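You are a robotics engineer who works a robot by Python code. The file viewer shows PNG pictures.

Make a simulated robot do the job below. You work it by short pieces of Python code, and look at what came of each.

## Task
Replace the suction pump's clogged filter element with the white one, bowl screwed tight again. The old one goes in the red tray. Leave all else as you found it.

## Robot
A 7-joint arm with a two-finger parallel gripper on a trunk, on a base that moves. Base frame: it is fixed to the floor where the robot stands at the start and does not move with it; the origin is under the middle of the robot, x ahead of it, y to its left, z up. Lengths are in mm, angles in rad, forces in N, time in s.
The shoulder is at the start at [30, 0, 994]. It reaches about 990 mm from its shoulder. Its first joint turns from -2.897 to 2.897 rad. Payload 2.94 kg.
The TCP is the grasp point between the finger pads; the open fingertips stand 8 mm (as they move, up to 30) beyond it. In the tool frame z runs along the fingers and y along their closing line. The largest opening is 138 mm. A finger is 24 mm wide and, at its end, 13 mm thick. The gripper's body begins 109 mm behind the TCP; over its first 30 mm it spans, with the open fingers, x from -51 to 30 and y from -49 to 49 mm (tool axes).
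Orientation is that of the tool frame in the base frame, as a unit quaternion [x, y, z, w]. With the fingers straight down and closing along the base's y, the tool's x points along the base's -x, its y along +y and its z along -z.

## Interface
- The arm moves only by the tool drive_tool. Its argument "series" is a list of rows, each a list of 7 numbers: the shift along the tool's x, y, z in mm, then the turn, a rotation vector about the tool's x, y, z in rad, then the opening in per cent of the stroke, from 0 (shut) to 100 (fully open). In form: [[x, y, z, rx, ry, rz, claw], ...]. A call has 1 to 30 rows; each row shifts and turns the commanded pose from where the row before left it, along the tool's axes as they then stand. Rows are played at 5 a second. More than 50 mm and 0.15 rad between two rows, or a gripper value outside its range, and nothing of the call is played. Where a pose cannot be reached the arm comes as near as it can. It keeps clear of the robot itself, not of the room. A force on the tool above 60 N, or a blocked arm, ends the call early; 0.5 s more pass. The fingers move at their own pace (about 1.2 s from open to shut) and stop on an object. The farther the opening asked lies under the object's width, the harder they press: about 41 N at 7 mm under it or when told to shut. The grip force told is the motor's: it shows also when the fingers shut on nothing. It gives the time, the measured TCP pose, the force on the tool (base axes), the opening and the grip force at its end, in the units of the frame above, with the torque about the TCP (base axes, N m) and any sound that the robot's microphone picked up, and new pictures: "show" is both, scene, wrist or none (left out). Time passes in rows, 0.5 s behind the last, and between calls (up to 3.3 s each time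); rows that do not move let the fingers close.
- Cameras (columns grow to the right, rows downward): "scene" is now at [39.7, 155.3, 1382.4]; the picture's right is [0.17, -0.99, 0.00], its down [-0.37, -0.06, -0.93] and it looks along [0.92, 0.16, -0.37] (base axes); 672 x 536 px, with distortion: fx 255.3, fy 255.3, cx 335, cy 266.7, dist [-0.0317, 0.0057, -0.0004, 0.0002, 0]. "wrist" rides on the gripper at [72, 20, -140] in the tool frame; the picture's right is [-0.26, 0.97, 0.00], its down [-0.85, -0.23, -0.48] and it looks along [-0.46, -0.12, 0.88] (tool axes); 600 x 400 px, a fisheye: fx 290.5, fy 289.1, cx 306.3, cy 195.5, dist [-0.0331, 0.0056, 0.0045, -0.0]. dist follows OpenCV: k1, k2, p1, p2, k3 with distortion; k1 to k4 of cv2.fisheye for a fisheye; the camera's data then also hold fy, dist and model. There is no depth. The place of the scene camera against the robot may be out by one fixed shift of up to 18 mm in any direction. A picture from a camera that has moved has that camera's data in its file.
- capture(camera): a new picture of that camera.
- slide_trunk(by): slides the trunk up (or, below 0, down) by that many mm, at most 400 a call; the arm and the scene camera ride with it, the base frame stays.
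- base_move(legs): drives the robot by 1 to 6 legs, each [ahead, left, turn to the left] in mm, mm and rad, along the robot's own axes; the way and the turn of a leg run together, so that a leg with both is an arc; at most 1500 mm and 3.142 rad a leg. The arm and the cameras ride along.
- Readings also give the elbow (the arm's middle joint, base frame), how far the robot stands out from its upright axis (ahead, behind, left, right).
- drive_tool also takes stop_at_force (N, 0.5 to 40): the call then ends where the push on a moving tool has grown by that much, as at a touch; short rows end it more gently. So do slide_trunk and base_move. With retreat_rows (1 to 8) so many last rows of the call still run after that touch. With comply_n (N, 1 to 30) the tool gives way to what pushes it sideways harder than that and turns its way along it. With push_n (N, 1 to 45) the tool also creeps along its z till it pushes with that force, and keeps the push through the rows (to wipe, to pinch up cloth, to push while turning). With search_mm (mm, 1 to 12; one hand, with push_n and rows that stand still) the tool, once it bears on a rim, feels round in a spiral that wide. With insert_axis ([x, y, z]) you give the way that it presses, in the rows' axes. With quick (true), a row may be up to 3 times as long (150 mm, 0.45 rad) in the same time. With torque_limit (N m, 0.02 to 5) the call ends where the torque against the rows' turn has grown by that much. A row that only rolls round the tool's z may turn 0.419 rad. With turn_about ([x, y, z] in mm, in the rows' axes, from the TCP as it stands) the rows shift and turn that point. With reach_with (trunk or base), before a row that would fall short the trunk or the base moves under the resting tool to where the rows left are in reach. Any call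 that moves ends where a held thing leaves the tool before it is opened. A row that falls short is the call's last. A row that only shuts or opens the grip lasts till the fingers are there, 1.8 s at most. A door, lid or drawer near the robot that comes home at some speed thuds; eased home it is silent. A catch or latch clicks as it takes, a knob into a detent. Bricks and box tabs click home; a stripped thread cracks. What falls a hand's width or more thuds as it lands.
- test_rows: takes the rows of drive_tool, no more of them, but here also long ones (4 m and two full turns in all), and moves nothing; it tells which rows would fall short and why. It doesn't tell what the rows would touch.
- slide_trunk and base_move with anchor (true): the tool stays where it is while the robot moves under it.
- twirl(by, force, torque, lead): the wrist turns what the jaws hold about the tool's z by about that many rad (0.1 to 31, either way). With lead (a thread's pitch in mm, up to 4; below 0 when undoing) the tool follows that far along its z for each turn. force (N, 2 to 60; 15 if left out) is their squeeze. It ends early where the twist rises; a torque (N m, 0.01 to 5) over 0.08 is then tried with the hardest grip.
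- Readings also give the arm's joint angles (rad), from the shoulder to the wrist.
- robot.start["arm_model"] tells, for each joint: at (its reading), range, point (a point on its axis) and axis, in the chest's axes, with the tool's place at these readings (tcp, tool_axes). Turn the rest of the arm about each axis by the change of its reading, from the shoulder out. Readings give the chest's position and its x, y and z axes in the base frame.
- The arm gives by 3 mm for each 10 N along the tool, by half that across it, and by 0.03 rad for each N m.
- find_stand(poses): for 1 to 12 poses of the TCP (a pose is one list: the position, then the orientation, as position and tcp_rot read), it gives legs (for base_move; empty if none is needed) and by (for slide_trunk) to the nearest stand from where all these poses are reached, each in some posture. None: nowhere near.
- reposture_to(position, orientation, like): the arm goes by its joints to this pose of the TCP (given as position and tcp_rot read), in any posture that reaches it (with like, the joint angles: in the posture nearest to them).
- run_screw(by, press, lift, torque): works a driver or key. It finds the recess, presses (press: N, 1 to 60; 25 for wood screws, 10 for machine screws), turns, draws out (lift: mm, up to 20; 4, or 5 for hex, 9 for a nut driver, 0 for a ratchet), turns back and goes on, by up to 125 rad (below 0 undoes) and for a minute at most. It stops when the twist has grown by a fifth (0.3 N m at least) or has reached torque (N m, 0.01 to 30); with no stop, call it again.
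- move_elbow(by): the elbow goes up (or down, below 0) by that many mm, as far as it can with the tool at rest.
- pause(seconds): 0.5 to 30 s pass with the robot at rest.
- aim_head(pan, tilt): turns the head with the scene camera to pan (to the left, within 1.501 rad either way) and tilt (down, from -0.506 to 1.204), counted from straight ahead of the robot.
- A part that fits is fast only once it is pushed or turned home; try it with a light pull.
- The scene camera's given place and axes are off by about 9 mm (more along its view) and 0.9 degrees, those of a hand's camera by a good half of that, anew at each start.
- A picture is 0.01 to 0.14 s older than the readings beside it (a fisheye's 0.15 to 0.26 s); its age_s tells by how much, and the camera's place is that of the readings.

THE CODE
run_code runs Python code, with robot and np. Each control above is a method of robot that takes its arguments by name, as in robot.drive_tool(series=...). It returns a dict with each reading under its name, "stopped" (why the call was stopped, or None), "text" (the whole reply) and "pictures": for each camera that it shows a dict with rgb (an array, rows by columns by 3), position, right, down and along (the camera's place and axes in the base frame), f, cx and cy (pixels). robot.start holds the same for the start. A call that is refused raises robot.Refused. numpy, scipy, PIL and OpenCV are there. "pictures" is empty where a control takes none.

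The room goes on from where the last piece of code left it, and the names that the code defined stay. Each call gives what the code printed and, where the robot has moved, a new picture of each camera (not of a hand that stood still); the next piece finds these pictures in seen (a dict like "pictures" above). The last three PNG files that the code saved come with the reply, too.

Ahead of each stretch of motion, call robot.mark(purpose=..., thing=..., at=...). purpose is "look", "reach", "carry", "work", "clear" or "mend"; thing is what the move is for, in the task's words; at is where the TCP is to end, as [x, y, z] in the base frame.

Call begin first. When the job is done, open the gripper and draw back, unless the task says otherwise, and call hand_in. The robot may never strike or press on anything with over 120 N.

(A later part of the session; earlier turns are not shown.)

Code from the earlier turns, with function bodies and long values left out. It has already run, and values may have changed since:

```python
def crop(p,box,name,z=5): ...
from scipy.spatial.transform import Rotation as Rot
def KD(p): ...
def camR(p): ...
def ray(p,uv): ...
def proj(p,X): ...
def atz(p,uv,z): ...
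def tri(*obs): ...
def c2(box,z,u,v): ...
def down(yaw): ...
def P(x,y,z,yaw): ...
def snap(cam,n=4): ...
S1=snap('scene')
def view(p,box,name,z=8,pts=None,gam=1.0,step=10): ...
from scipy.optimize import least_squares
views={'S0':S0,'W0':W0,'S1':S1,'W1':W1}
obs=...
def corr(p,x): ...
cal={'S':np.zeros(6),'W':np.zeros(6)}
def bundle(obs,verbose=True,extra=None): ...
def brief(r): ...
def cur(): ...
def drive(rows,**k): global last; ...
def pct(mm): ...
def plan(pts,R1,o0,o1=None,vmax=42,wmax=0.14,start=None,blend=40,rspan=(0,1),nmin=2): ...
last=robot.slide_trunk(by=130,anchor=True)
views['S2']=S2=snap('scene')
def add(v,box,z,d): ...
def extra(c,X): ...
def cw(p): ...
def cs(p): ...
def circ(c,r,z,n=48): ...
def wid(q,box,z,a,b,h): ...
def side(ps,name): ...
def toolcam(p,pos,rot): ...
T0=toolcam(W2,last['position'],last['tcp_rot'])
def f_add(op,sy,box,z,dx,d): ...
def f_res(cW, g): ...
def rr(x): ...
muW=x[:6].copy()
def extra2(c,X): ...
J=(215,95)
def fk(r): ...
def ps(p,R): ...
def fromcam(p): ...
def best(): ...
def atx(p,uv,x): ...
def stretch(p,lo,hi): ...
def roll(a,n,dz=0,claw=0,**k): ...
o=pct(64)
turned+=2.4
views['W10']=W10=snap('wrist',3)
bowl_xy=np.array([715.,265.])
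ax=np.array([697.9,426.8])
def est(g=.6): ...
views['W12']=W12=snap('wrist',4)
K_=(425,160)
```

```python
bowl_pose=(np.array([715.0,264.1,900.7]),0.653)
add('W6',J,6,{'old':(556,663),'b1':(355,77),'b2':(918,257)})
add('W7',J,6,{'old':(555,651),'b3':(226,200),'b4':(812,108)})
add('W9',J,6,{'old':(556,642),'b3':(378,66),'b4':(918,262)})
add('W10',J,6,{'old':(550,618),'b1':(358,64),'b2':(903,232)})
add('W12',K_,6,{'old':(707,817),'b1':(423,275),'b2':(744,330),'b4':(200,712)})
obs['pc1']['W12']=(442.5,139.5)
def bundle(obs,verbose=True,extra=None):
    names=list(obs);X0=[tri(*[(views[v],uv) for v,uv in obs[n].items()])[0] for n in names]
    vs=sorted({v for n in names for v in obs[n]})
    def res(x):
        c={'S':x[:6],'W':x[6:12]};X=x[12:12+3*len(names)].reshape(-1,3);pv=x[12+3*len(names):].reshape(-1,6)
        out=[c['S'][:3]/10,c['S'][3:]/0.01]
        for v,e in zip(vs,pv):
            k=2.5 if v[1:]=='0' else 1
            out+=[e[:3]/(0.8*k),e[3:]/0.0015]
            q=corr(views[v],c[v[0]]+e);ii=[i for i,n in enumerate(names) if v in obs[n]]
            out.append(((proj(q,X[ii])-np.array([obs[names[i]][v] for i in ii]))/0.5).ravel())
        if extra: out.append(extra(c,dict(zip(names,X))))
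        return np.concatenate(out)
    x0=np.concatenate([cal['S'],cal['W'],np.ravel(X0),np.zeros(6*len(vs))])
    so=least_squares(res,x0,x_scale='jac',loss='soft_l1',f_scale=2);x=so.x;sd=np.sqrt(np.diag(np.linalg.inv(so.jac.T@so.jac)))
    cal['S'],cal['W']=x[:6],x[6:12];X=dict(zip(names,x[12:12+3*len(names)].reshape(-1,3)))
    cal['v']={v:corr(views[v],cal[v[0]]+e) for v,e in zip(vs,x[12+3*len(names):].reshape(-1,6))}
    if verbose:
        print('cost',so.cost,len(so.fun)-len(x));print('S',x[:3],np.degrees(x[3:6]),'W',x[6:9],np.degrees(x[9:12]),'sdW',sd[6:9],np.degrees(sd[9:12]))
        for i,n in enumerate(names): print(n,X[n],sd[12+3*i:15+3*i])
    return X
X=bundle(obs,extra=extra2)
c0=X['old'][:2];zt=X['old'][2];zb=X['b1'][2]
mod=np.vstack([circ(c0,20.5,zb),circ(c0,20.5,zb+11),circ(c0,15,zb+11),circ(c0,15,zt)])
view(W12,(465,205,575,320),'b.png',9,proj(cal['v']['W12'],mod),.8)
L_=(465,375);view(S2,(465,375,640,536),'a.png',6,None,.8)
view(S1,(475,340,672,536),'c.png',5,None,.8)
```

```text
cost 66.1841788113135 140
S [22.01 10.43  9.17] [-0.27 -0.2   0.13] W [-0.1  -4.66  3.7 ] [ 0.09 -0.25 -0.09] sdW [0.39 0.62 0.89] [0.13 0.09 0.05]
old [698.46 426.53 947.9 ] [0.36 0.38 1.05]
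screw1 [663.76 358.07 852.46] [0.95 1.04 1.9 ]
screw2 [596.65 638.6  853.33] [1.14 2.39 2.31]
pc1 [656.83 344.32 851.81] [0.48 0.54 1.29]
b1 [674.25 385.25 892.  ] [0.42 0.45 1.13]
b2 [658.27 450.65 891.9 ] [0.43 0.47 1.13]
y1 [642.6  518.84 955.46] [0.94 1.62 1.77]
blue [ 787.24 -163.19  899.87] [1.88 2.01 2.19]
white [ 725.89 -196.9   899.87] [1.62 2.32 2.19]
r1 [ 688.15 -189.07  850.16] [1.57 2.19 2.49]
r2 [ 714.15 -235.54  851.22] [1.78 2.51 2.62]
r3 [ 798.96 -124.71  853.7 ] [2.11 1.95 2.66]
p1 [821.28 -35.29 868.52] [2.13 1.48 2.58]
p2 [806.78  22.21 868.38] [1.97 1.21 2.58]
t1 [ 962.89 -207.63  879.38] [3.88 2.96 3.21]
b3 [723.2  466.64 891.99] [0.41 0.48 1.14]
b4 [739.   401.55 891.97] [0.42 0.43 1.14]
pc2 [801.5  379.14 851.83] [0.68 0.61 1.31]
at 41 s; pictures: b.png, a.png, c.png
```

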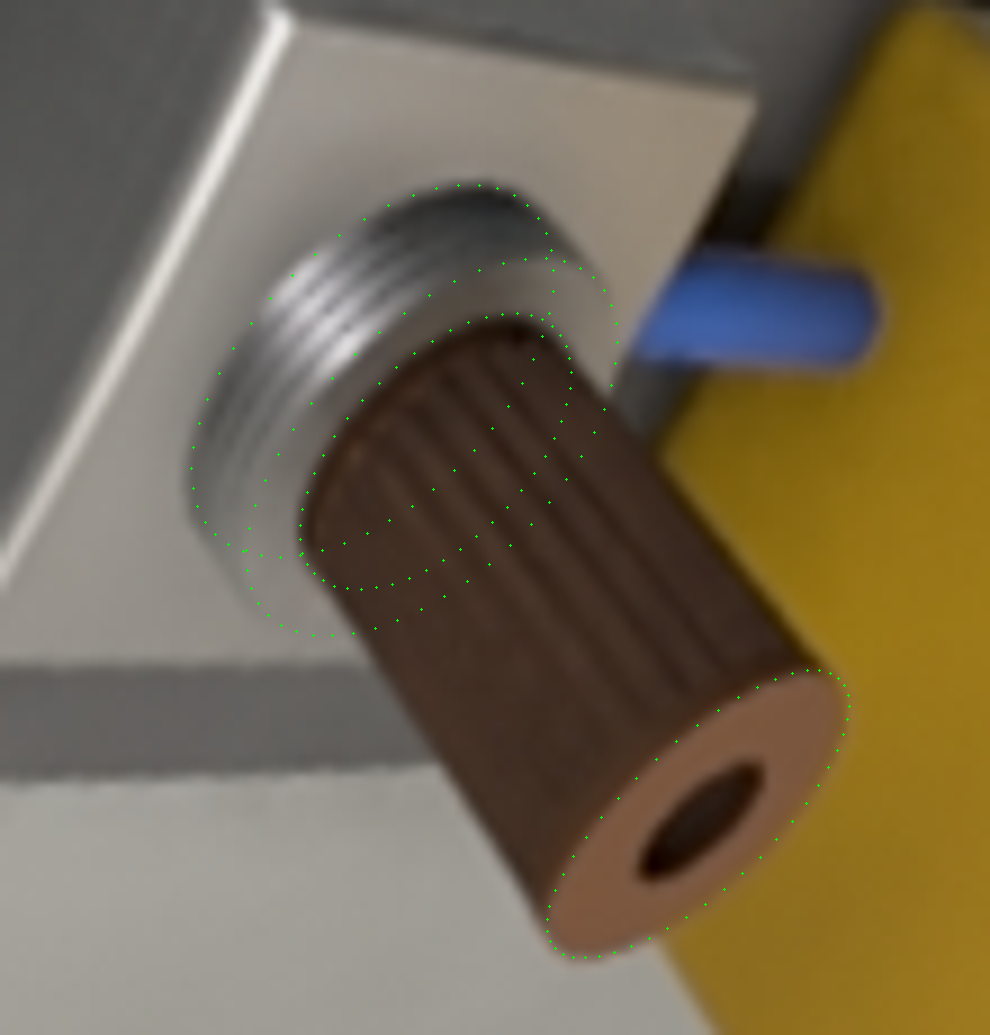

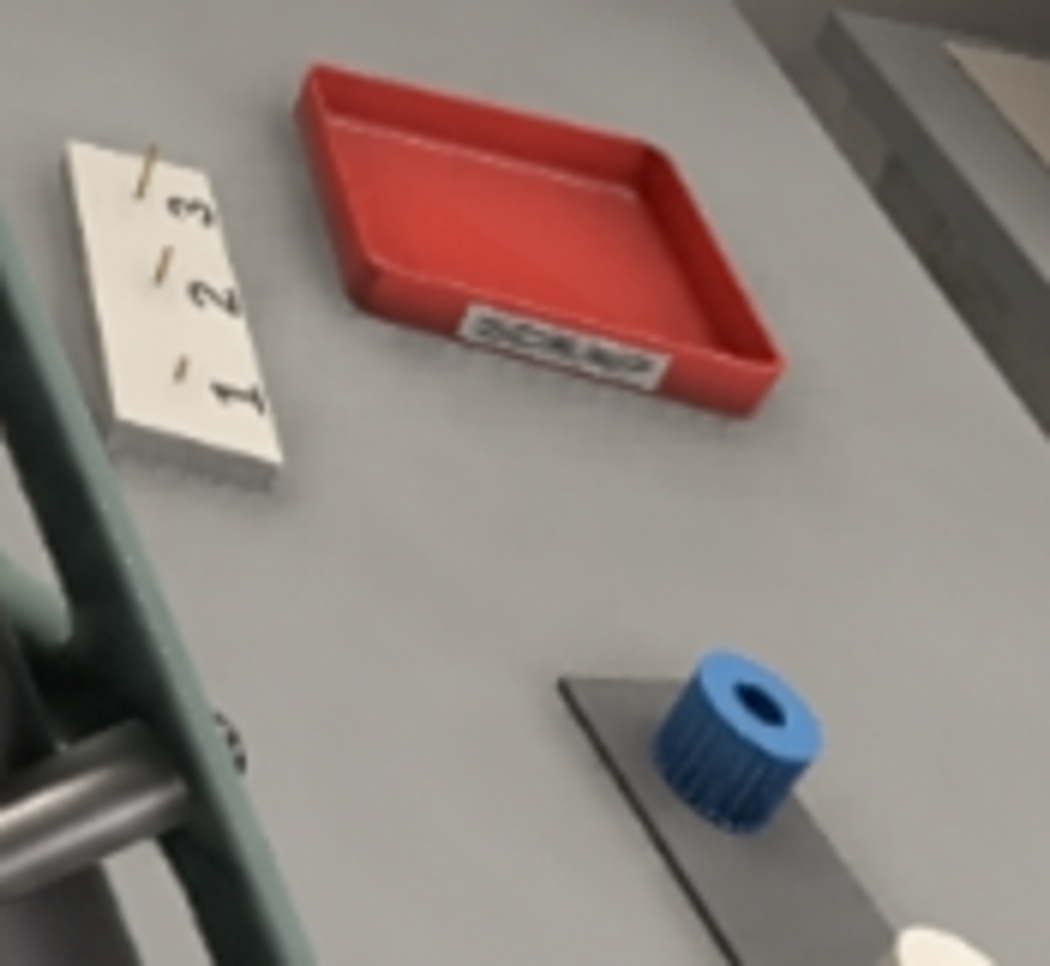

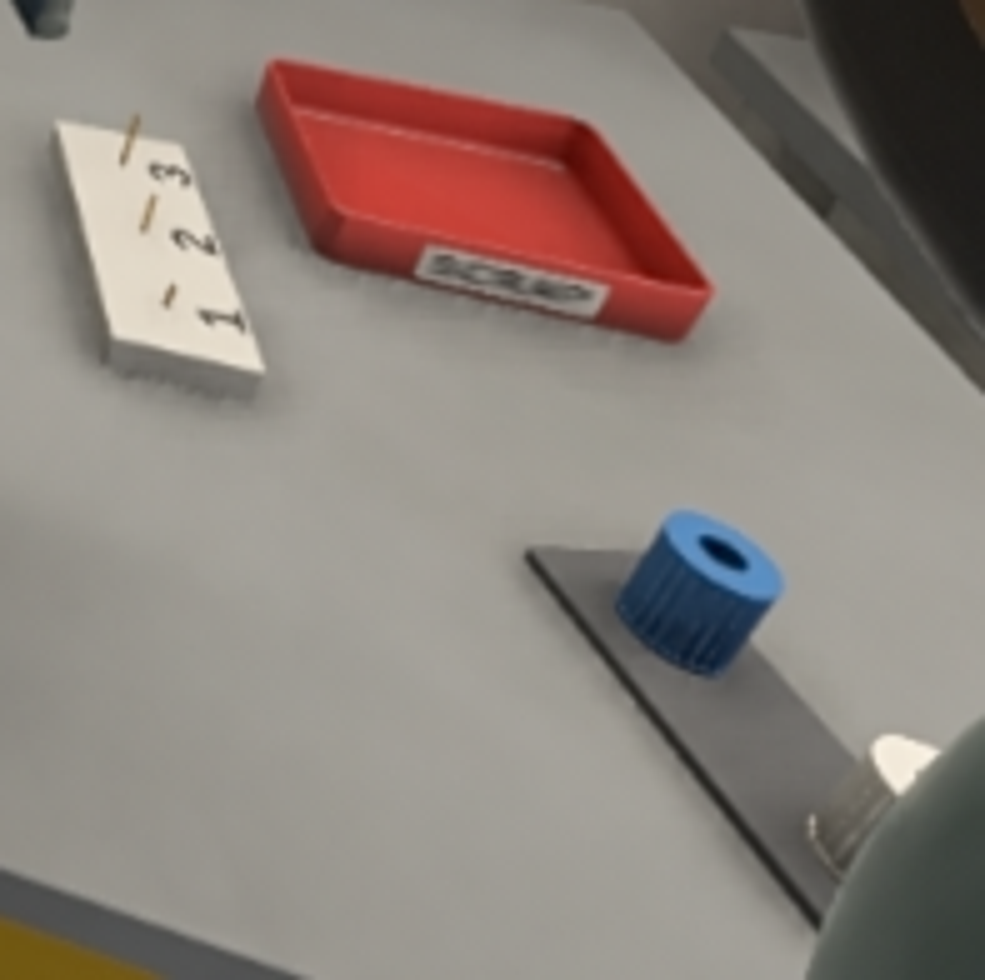

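```python
add('S2',L_,6,{'blue':(759,706),'r3':(562,680),'p1':(283,463),'p2':(117,417),'t1':(786,364),'t2':(368,260),'t3':(310,63),'t4':(657,141)})
add('S1',(475,340),5,{'blue':(723,553),'r3':(528,549),'p1':(265,372),'p2':(112,337),'t1':(714,291),'t2':(337,213),'t3':(268,58),'t4':(592,121)})
ax=np.array([698.2,426.6])
robot.mark(purpose="clear",thing="filter bowl",at=[715,264,901])
drive([[0,0,0,0,0,0,pct(70)]])
W13=snap('wrist',3)
robot.mark(purpose="reach",thing="clogged filter element",at=[*ax,950])
p,R=est()
rows=plan([[p[0],p[1],1010],[*ax,1010],[*ax,950]],down(0.79),70,48,start=(p,R),vmax=36,blend=28,rspan=(.25,.75))
drive(rows);print(ps(*fk(last)))
views['W14']=W14=snap('wrist',3);print(ps(*fromcam(W14)))
tq=cw(T0)
def tcirc(r,z,c=(0,0),n=48): return circ(c,r,z,n)
view(W14,(215,95,400,280),'b.png',6,proj(tq,np.vstack([tcirc(15,2),tcirc(6.4,2,n=16),tcirc(20.5,47)])),.8)
view(W13,(215,95,400,280),'a.png',6,None,.8)
```

```text
t 42.0 pos [714.7, 264.6, 900.2] yaw 0.654 zaxis [3. 3.] F [-0.9, 0.2, -1.1] T [0.01, -0.02, -0.01] open 69.7 0.1 q [-0.035, 0.597, 0.23, 1.801, -0.185, 0.761, 0.112] stop None
   > mean force: [-0.4, 0.09, 0.16]
   > joints allow a turn about the tool's z of: [3.84, -3.84]
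t 44.8 pos [698.1, 428.0, 949.4] yaw 0.781 zaxis [-5. -4.] F [-0.8, 0.2, 1.0] T [-0.01, -0.04, 0.02] open 49.5 0.0 q [-0.29, 0.77, 0.278, 1.326, -0.216, 1.082, 0.216] stop None
   > joints allow a turn about the tool's z of: [3.491, -3.665]
[698.15 427.54 950.15] yaw 0.7826 tilt [-5.8 -4.3]
[700.32 426.59 950.78] yaw 0.7814 tilt [-1.3 -3.7]
at 45 s; pictures: scene, wrist, b.png, a.png
```

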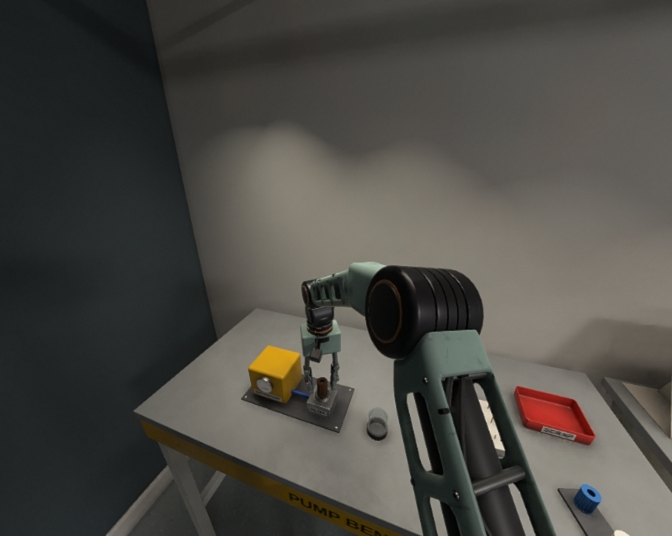

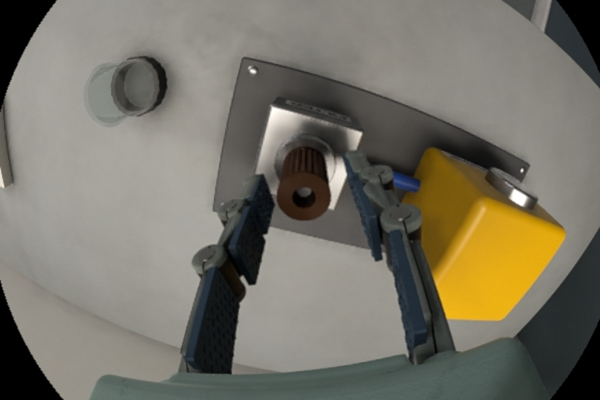

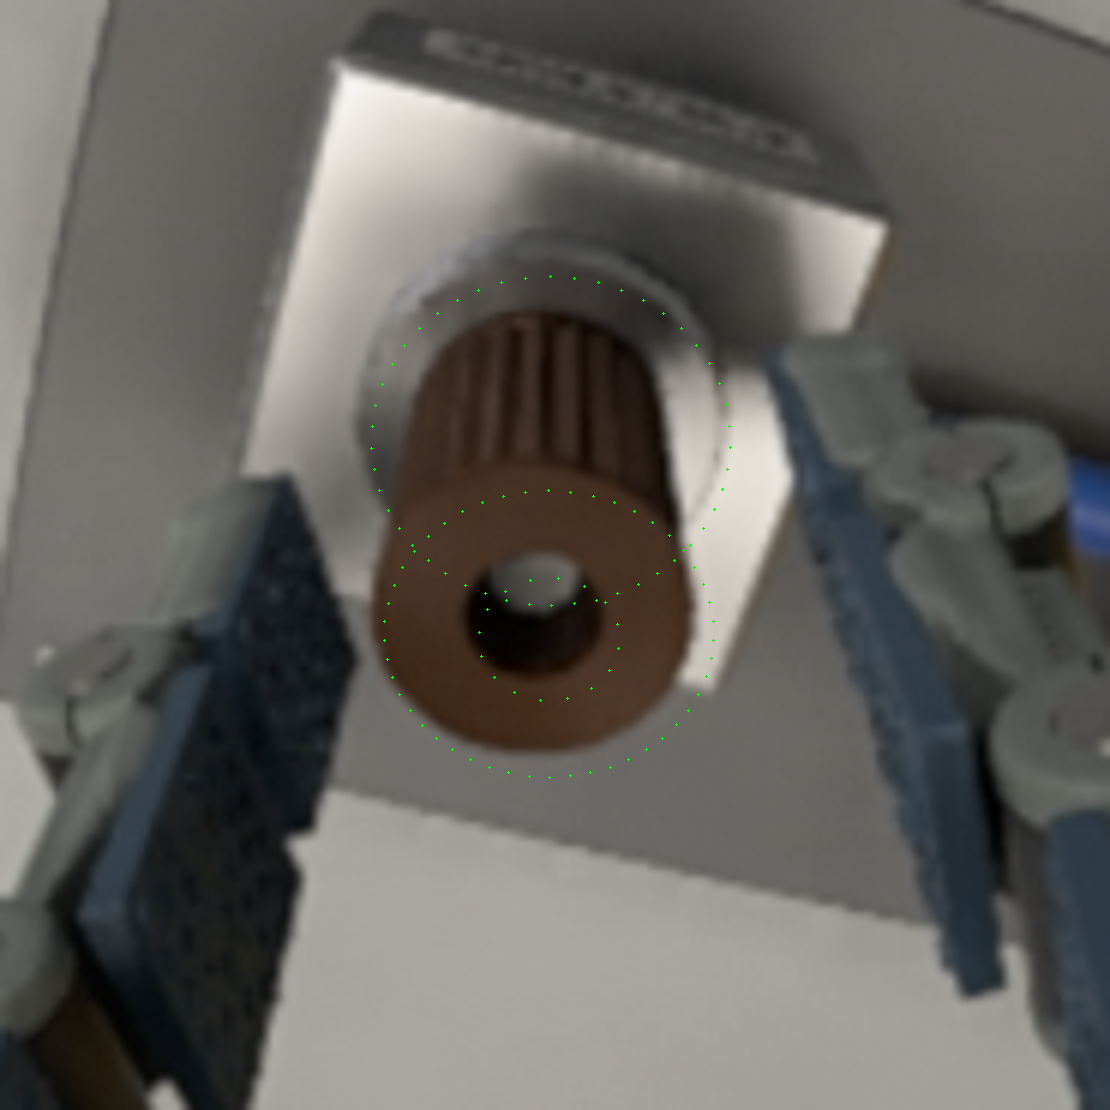

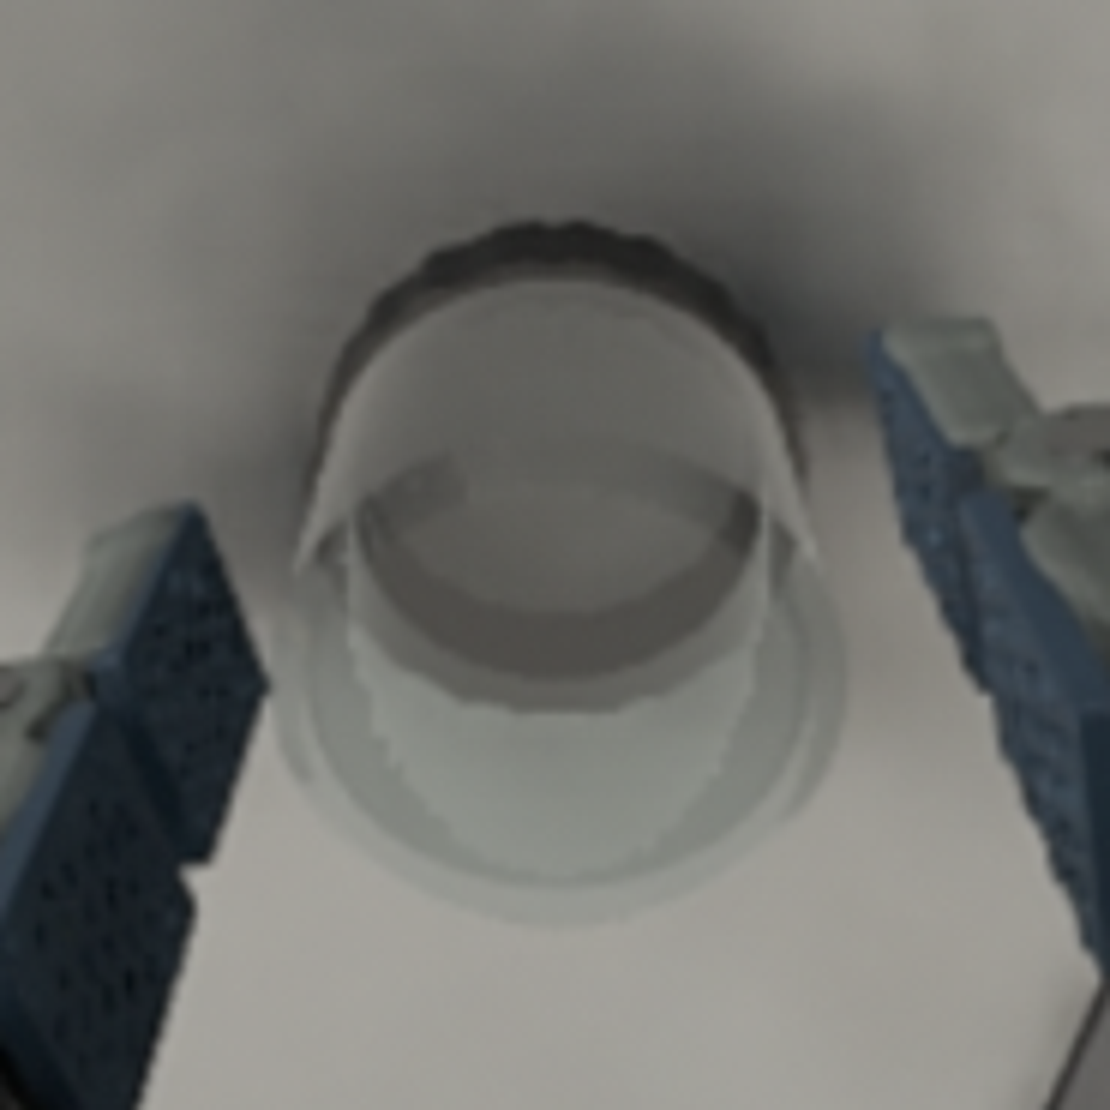

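```python
add('W14',J,6,{'old':(533,613),'b1':(335,62),'b2':(892,222),'b3':(714,692)})
X=bundle(obs,extra=extra2,verbose=False)
for k in('old','b1','white','blue','t1','t2','t3','t4'):print(k,X[k])
tf=corr(T0,muW)
for v,z in (('W4',947.1),('W6',948.6),('W7',949.4),('W9',952.7),('W10',955.5),('W14',950.1)):
    print(v,atz(tq,obs['old'][v],z-X['old'][2]),atz(tf,obs['old'][v],z-X['old'][2]),'cam z - tcp z',cal['v'][v]['position'][2]-z)
print(tq['position'],tf['position'])
for tgt in ([985,-125],[1000,-125]):
  rows=plan([[*ax,1015],[800,150,1005],[*tgt,985],[*tgt,897]],down(0.2),0,start=est(),vmax=46,blend=30)
  print(len(rows),robot.test_rows(series=[[float(a) for a in w] for w in rows])['text'])
```

```text
old [698.58 426.24 947.73]
b1 [674.4  385.33 891.93]
white [ 726.22 -197.15  899.35]
blue [ 787.14 -163.02  899.35]
t1 [ 964.7  -208.64  879.03]
t2 [937.63 -66.42 874.1 ]
t3 [1046.53  -42.23  879.24]
t4 [1077.38 -185.99  879.54]
Traceback (most recent call last):
  File "code27", line 7, in <module>
    print(v,atz(tq,obs['old'][v],z-X['old'][2]),atz(tf,obs['old'][v],z-X['old'][2]),'cam z - tcp z',cal['v'][v]['position'][2]-z)
                   ~~~~~~~~~~^^^
KeyError: 'W4'
at 45 s; pictures: none, as the robot has not moved
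```

```python
add('W4',J,6,{'old':(555,667),'b2':(170,450),'b3':(538,36)})
X=bundle(obs,extra=extra2,verbose=False)
for v,z in (('W4',947.1),('W6',948.6),('W7',949.4),('W9',952.7),('W10',955.5),('W14',950.1)):
    print(v,atz(tq,obs['old'][v],z-X['old'][2]),atz(tf,obs['old'][v],z-X['old'][2]),'cam z - tcp z %.1f'%(cal['v'][v]['position'][2]-z))
print(tq['position'],tf['position'])
for tgt in ([985,-125],[1000,-125]):
  rows=plan([[*ax,1015],[800,150,1005],[*tgt,985],[*tgt,897]],down(0.2),0,start=est(),vmax=46,blend=30)
  print(len(rows),robot.test_rows(series=[[float(a) for a in w] for w in rows])['text'])
```

```text
W4 [-1.42  0.22 -0.62] [-1.37 -0.08 -0.62] cam z - tcp z 134.8
W6 [-1.88  0.19  0.88] [-1.84 -0.12  0.88] cam z - tcp z 134.9
W7 [-1.08  0.31  1.68] [-1.05 -0.    1.68] cam z - tcp z 134.8
W9 [-1.99  0.16  4.98] [-1.99 -0.17  4.98] cam z - tcp z 134.3
W10 [-0.85 -0.13  7.78] [-0.88 -0.45  7.78] cam z - tcp z 135.1
W14 [ 2.89 -0.68  2.38] [ 2.89 -0.98  2.38] cam z - tcp z 136.6
[  74.79   21.05 -135.9 ] [  75.03   20.9  -134.51]
19 every row is in reach
20 every row is in reach
at 45 s; pictures: scene, wrist
```

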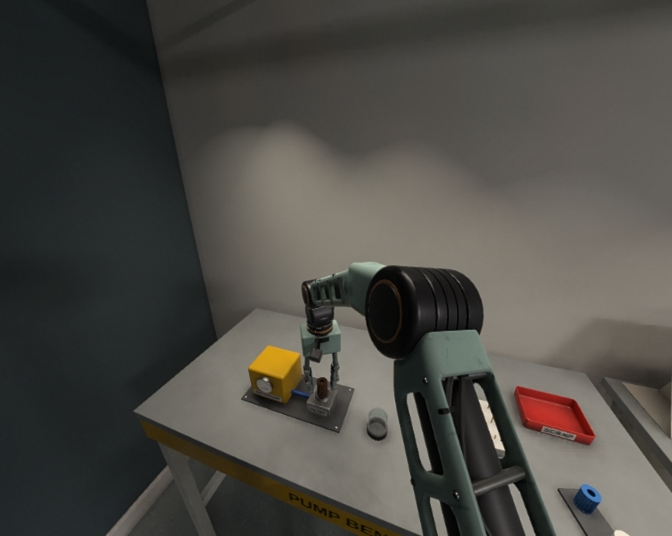

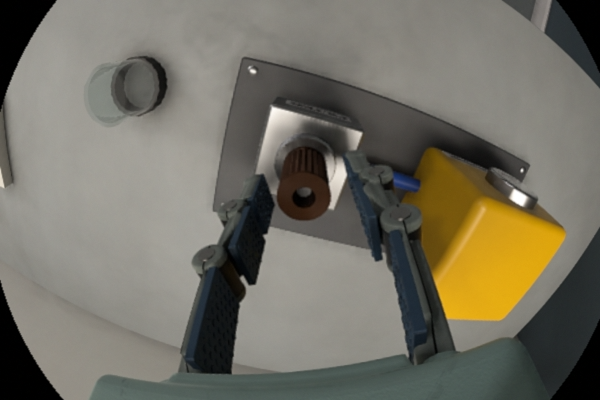

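```python
drive([[2.2,-0.8,1.0,0,0,0,pct(40)],[0]*7,[0]*7]);print(ps(*fk(last)))
views['W15']=W15=snap('wrist',3);print(ps(*fromcam(W15)))
view(W15,(215,95,400,280),'a.png',6,proj(tf,np.vstack([tcirc(15,2),tcirc(6.4,2,n=16),tcirc(20.5,47)])),.8)
if 25<last['opening']<35 and np.linalg.norm(last['ft_force'])<10:
    robot.mark(purpose="work",thing="clogged filter element",at=[*ax,998])
    p,R=est()
    drive(plan([[p[0],p[1],998]],down(0.78),0,start=(p,R),vmax=6),stop_at_force=30);print(ps(*fk(last)))
    views['W16']=W16=snap('wrist',3);print(ps(*fromcam(W16)))
    view(W16,(215,65,400,250),'b.png',6,None,.8)
```

```text
t 45.8 pos [697.5, 426.5, 950.1] yaw 0.781 zaxis [-5. -4.] F [0.5, -0.1, 1.1] T [0.01, 0.01, 0.02] open 30.0 40.8 q [-0.288, 0.764, 0.278, 1.337, -0.216, 1.075, 0.215] stop None
   > mean force: [0.0, 0.19, -0.08]
   > joints allow a turn about the tool's z of: [3.491, -3.665]
[697.57 425.96 950.12] yaw 0.7837 tilt [-4.1 -3. ]
[698.36 425.16 950.46] yaw 0.7830 tilt [-3.4 -3.2]
t 48.6 pos [697.4, 426.9, 997.9] yaw 0.782 zaxis [6. 0.] F [-0.4, -0.4, -0.1] T [0.01, -0.02, 0.01] open 30.0 40.4 q [-0.286, 0.703, 0.284, 1.299, -0.201, 1.164, 0.206] stop None
   > joints allow a turn about the tool's z of: [3.316, -3.665]
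[697.79 425.14 998.38] yaw 0.7815 tilt [3.7 1. ]
[699.27 424.3  997.94] yaw 0.7812 tilt [5.5 2.2]
at 49 s; pictures: scene, wrist, a.png, b.png
```

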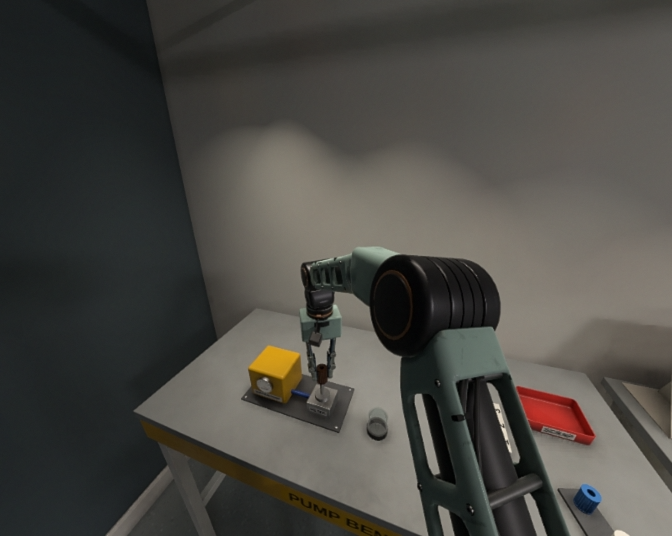

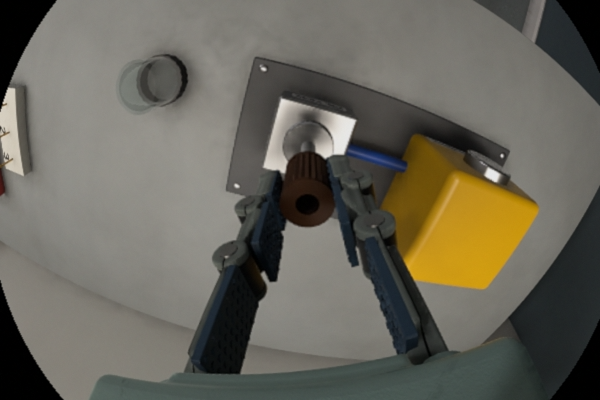

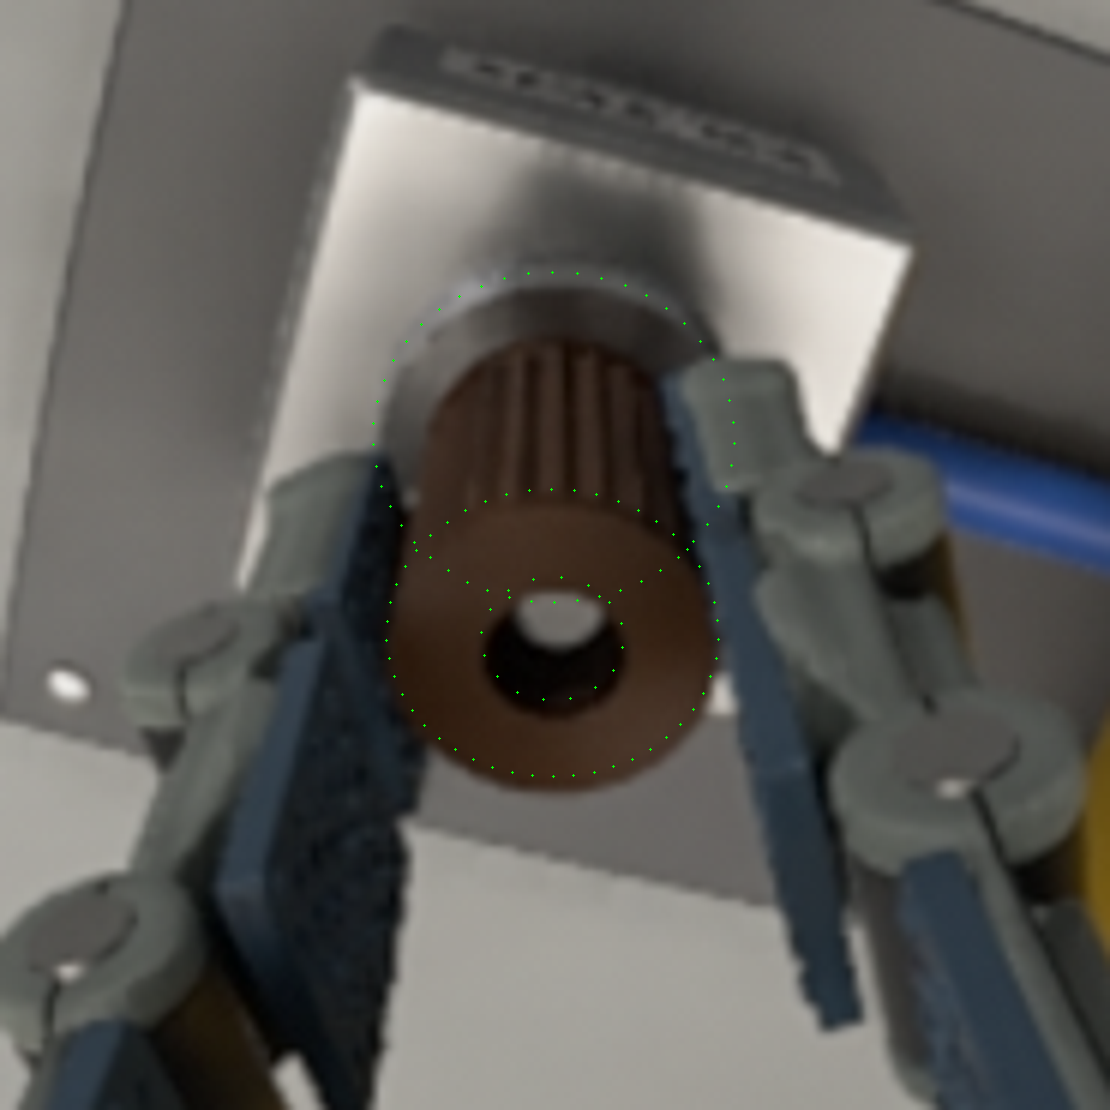

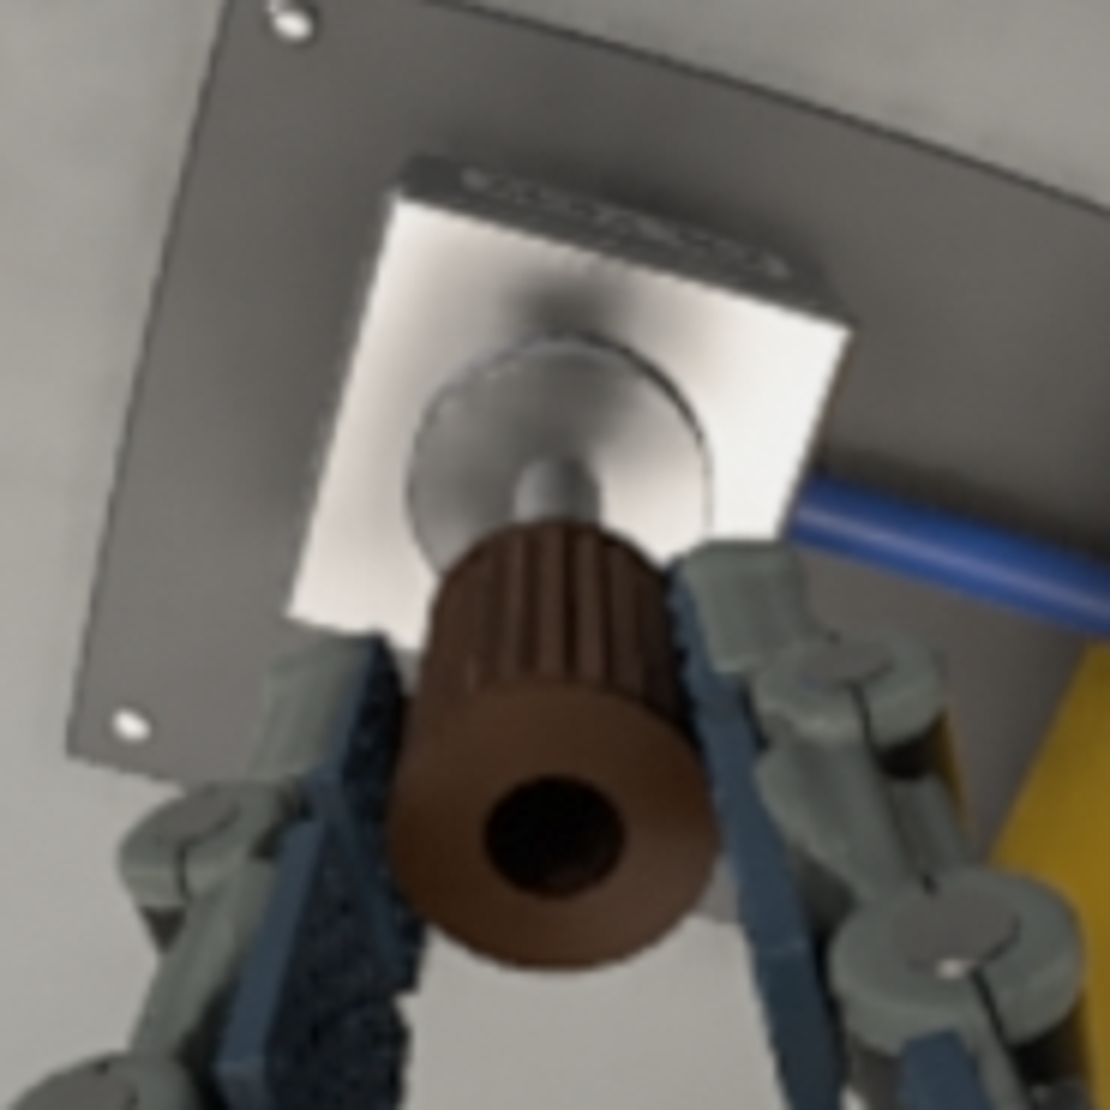

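```python
tgt=[997,-126]
robot.mark(purpose="carry",thing="clogged filter element",at=[*tgt,897])
p,R=est()
drive(plan([[p[0]+2,p[1]-4,1018],[810,150,1010],[*tgt,990],[*tgt,915]],down(0.15),0,start=(p,R),vmax=46,blend=30));print(ps(*fk(last)))
views['W17']=W17=snap('wrist',3);view(W17,(0,0,600,400),'b.png',2,None,.8)
```

```text
t 52.7 pos [997.6, -125.9, 912.9] yaw 0.150 zaxis [-4. -0.] F [-0.2, 0.0, -1.0] T [-0.01, -0.03, -0.01] open 30.0 40.9 q [0.567, 1.168, 0.045, 0.641, -0.044, 1.337, -0.286] stop None
   > joints allow a turn about the tool's z of: [3.491, -2.793]
[ 997.16 -126.16  912.53] yaw 0.1495 tilt [-3.9 -1. ]
at 53 s; pictures: scene, wrist, b.png
```

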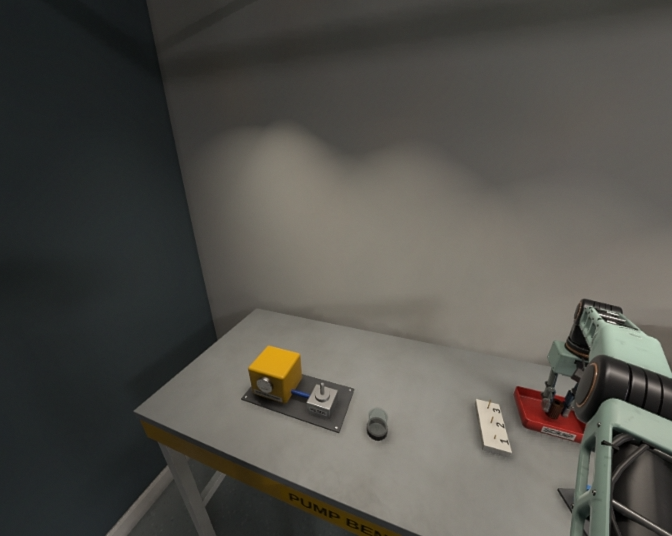

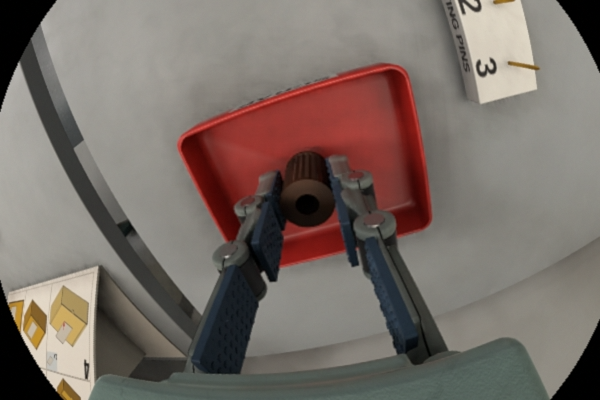

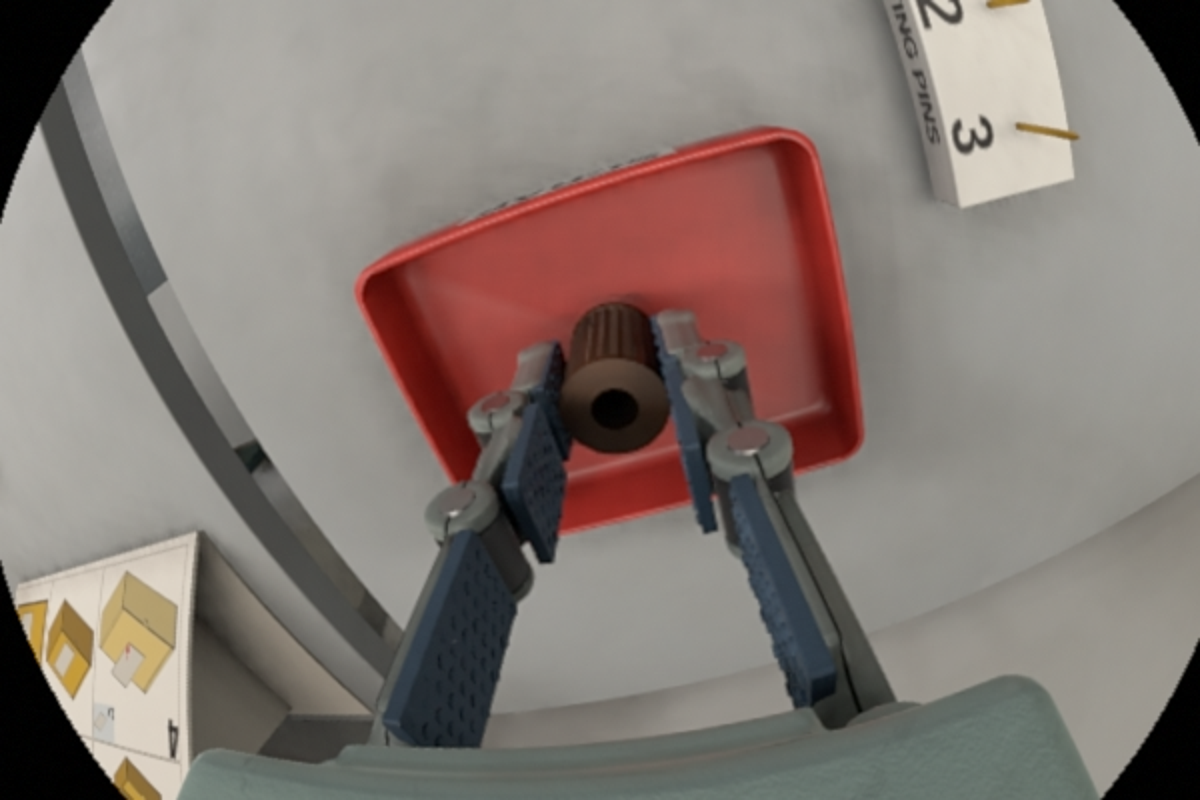

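```python
drive([[0,0,3,0,0,0,0]]*9,stop_at_force=3);print(ps(*fk(last)))
if last['stopped'] and last['position'][2]<903:
    robot.mark(purpose="clear",thing="clogged filter element",at=[*tgt,897])
    drive([[0,0,0,0,0,0,pct(52)]])
    wxy=X['white'][:2]
    robot.mark(purpose="reach",thing="white filter element",at=[*wxy,901])
    p,R=est()
    drive(plan([[p[0],p[1],985],[wxy[0]+25,wxy[1]+6,985],[*wxy,955]],down(0.4),52,52,start=(p,R),vmax=44,blend=30,rspan=(.2,.95)));print(ps(*fk(last)))
    views['W18']=W18=snap('wrist',3);print(ps(*fromcam(W18)));M_=(215,65);view(W18,(215,65,400,250),'b.png',6,proj(cw(W18),circ(wxy,15,899)),1)
```

```text
t 54.6 pos [997.4, -125.3, 897.6] yaw 0.152 zaxis [-4. -0.] F [0.2, -0.4, 0.0] T [0.01, 0.01, -0.01] open 30.0 40.7 q [0.565, 1.183, 0.045, 0.649, -0.044, 1.311, -0.284] stop stopped in row 7: the force on the tool changed by as much as was asked; the commanded pose now lies on the row's line, as far along as the tool got
   > joints allow a turn about the tool's z of: [3.491, -2.793]
   > stopped in row 7: the force on the tool changed by as much as was asked; the commanded pose now lies on the row's line, as far along as the tool got
[ 998.58 -124.7   899.3 ] yaw 0.1499 tilt [-0.9 -0.9]
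t 55.1 pos [997.3, -125.3, 897.6] yaw 0.152 zaxis [-4. -0.] F [-0.4, -1.6, 0.0] T [0.01, -0.02, -0.01] open 51.6 0.1 q [0.565, 1.183, 0.045, 0.649, -0.044, 1.311, -0.284] stop None
   > mean force: [-0.17, -0.18, -0.04]
   > joints allow a turn about the tool's z of: [3.491, -2.793]
t 57.8 pos [727.6, -198.6, 954.9] yaw 0.403 zaxis [ 1. -4.] F [0.3, 0.2, 0.7] T [-0.01, 0.0, 0.03] open 51.6 0.0 q [0.855, 0.4, 0.061, 1.929, -0.04, 0.815, -0.77] stop None
   > joints allow a turn about the tool's z of: [4.712, -3.142]
[ 725.97 -198.91  954.69] yaw 0.4011 tilt [-3.3 -4.5]
[ 727.65 -198.5   954.34] yaw 0.4030 tilt [-1.6 -4.6]
at 58 s; pictures: scene, wrist, b.png
```

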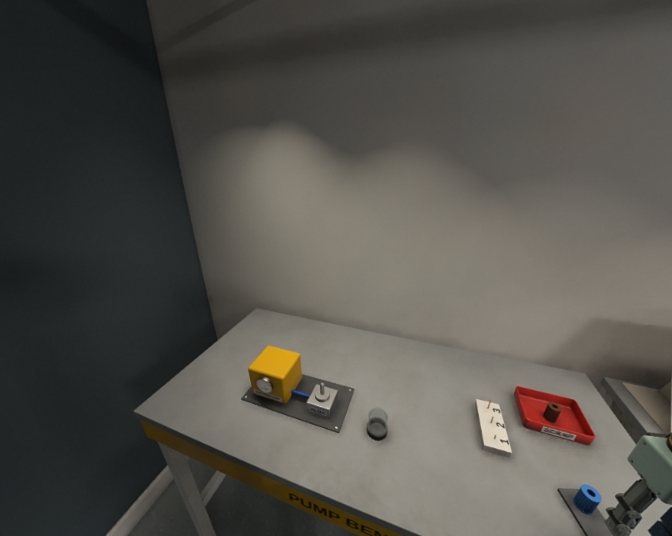

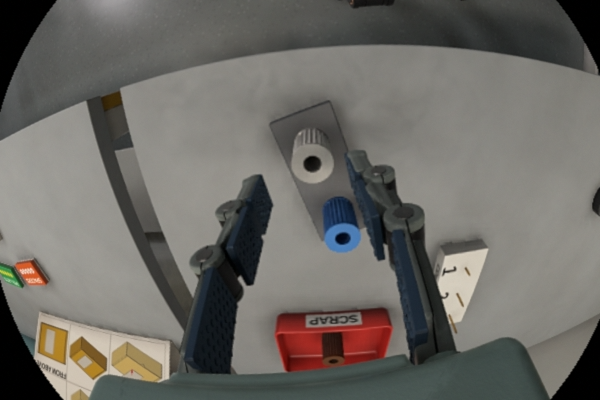

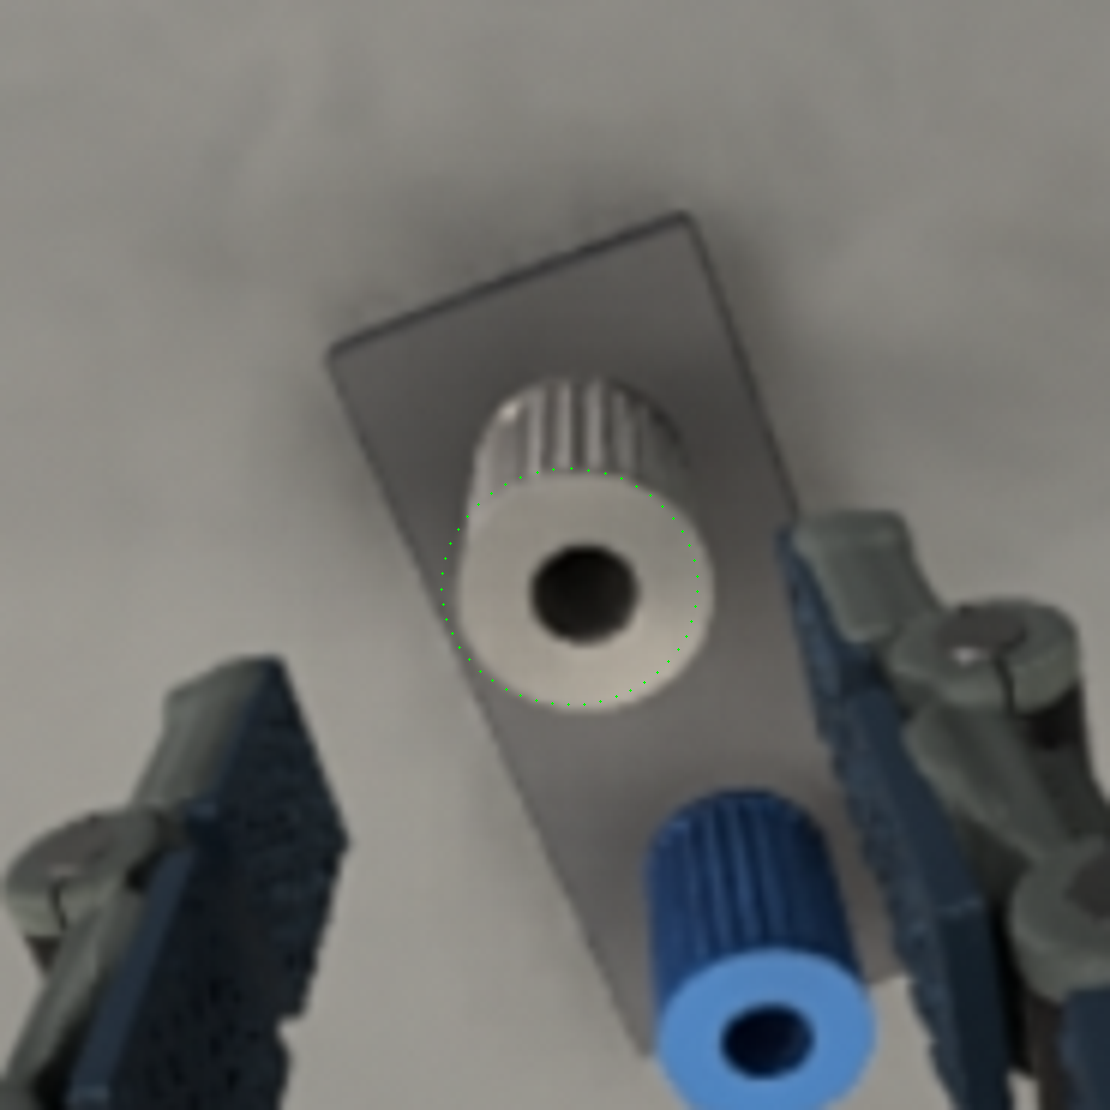

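```python
add('W18',M_,6,{'white':(584,594),'blue':(767,1041),'r1':(690,213),'r2':(325,356)})
X=bundle(obs,extra=extra2,verbose=False)
for k in('white','blue','r1','r2','r3'):print(k,X[k])
print('tool',atz(tf,obs['white']['W18'],954.6-X['white'][2]))
wz=X['white'][2]
drive(plan([[*X['white'][:2],935],[*X['white'][:2],wz+2]],down(0.4),52,48,start=est(),vmax=18));print(ps(*fk(last)))
views['W19']=W19=snap('wrist',3);print(ps(*fromcam(W19)))
view(W19,(215,95,400,280),'a.png',6,proj(tf,np.vstack([tcirc(15,2),tcirc(6.4,2,n=16),tcirc(15,47)])),1)
```

```text
white [ 725.93 -195.73  900.15]
blue [ 786.57 -161.74  900.14]
r1 [ 686.91 -186.51  852.27]
r2 [ 713.83 -233.65  852.25]
r3 [ 798.52 -123.87  853.89]
tool [-0.39  3.6  54.45]
t 59.3 pos [725.5, -194.5, 902.2] yaw 0.401 zaxis [4. 3.] F [0.3, 0.1, 0.0] T [0.03, 0.0, 0.03] open 48.7 0.1 q [0.848, 0.49, 0.058, 1.97, -0.04, 0.681, -0.764] stop None
   > joints allow a turn about the tool's z of: [4.712, -3.142]
[ 725.83 -194.57  903.57] yaw 0.4007 tilt [2.4 1.3]
[ 726.05 -194.33  903.5 ] yaw 0.4006 tilt [2.5 0.8]
at 59 s; pictures: scene, wrist, a.png
```

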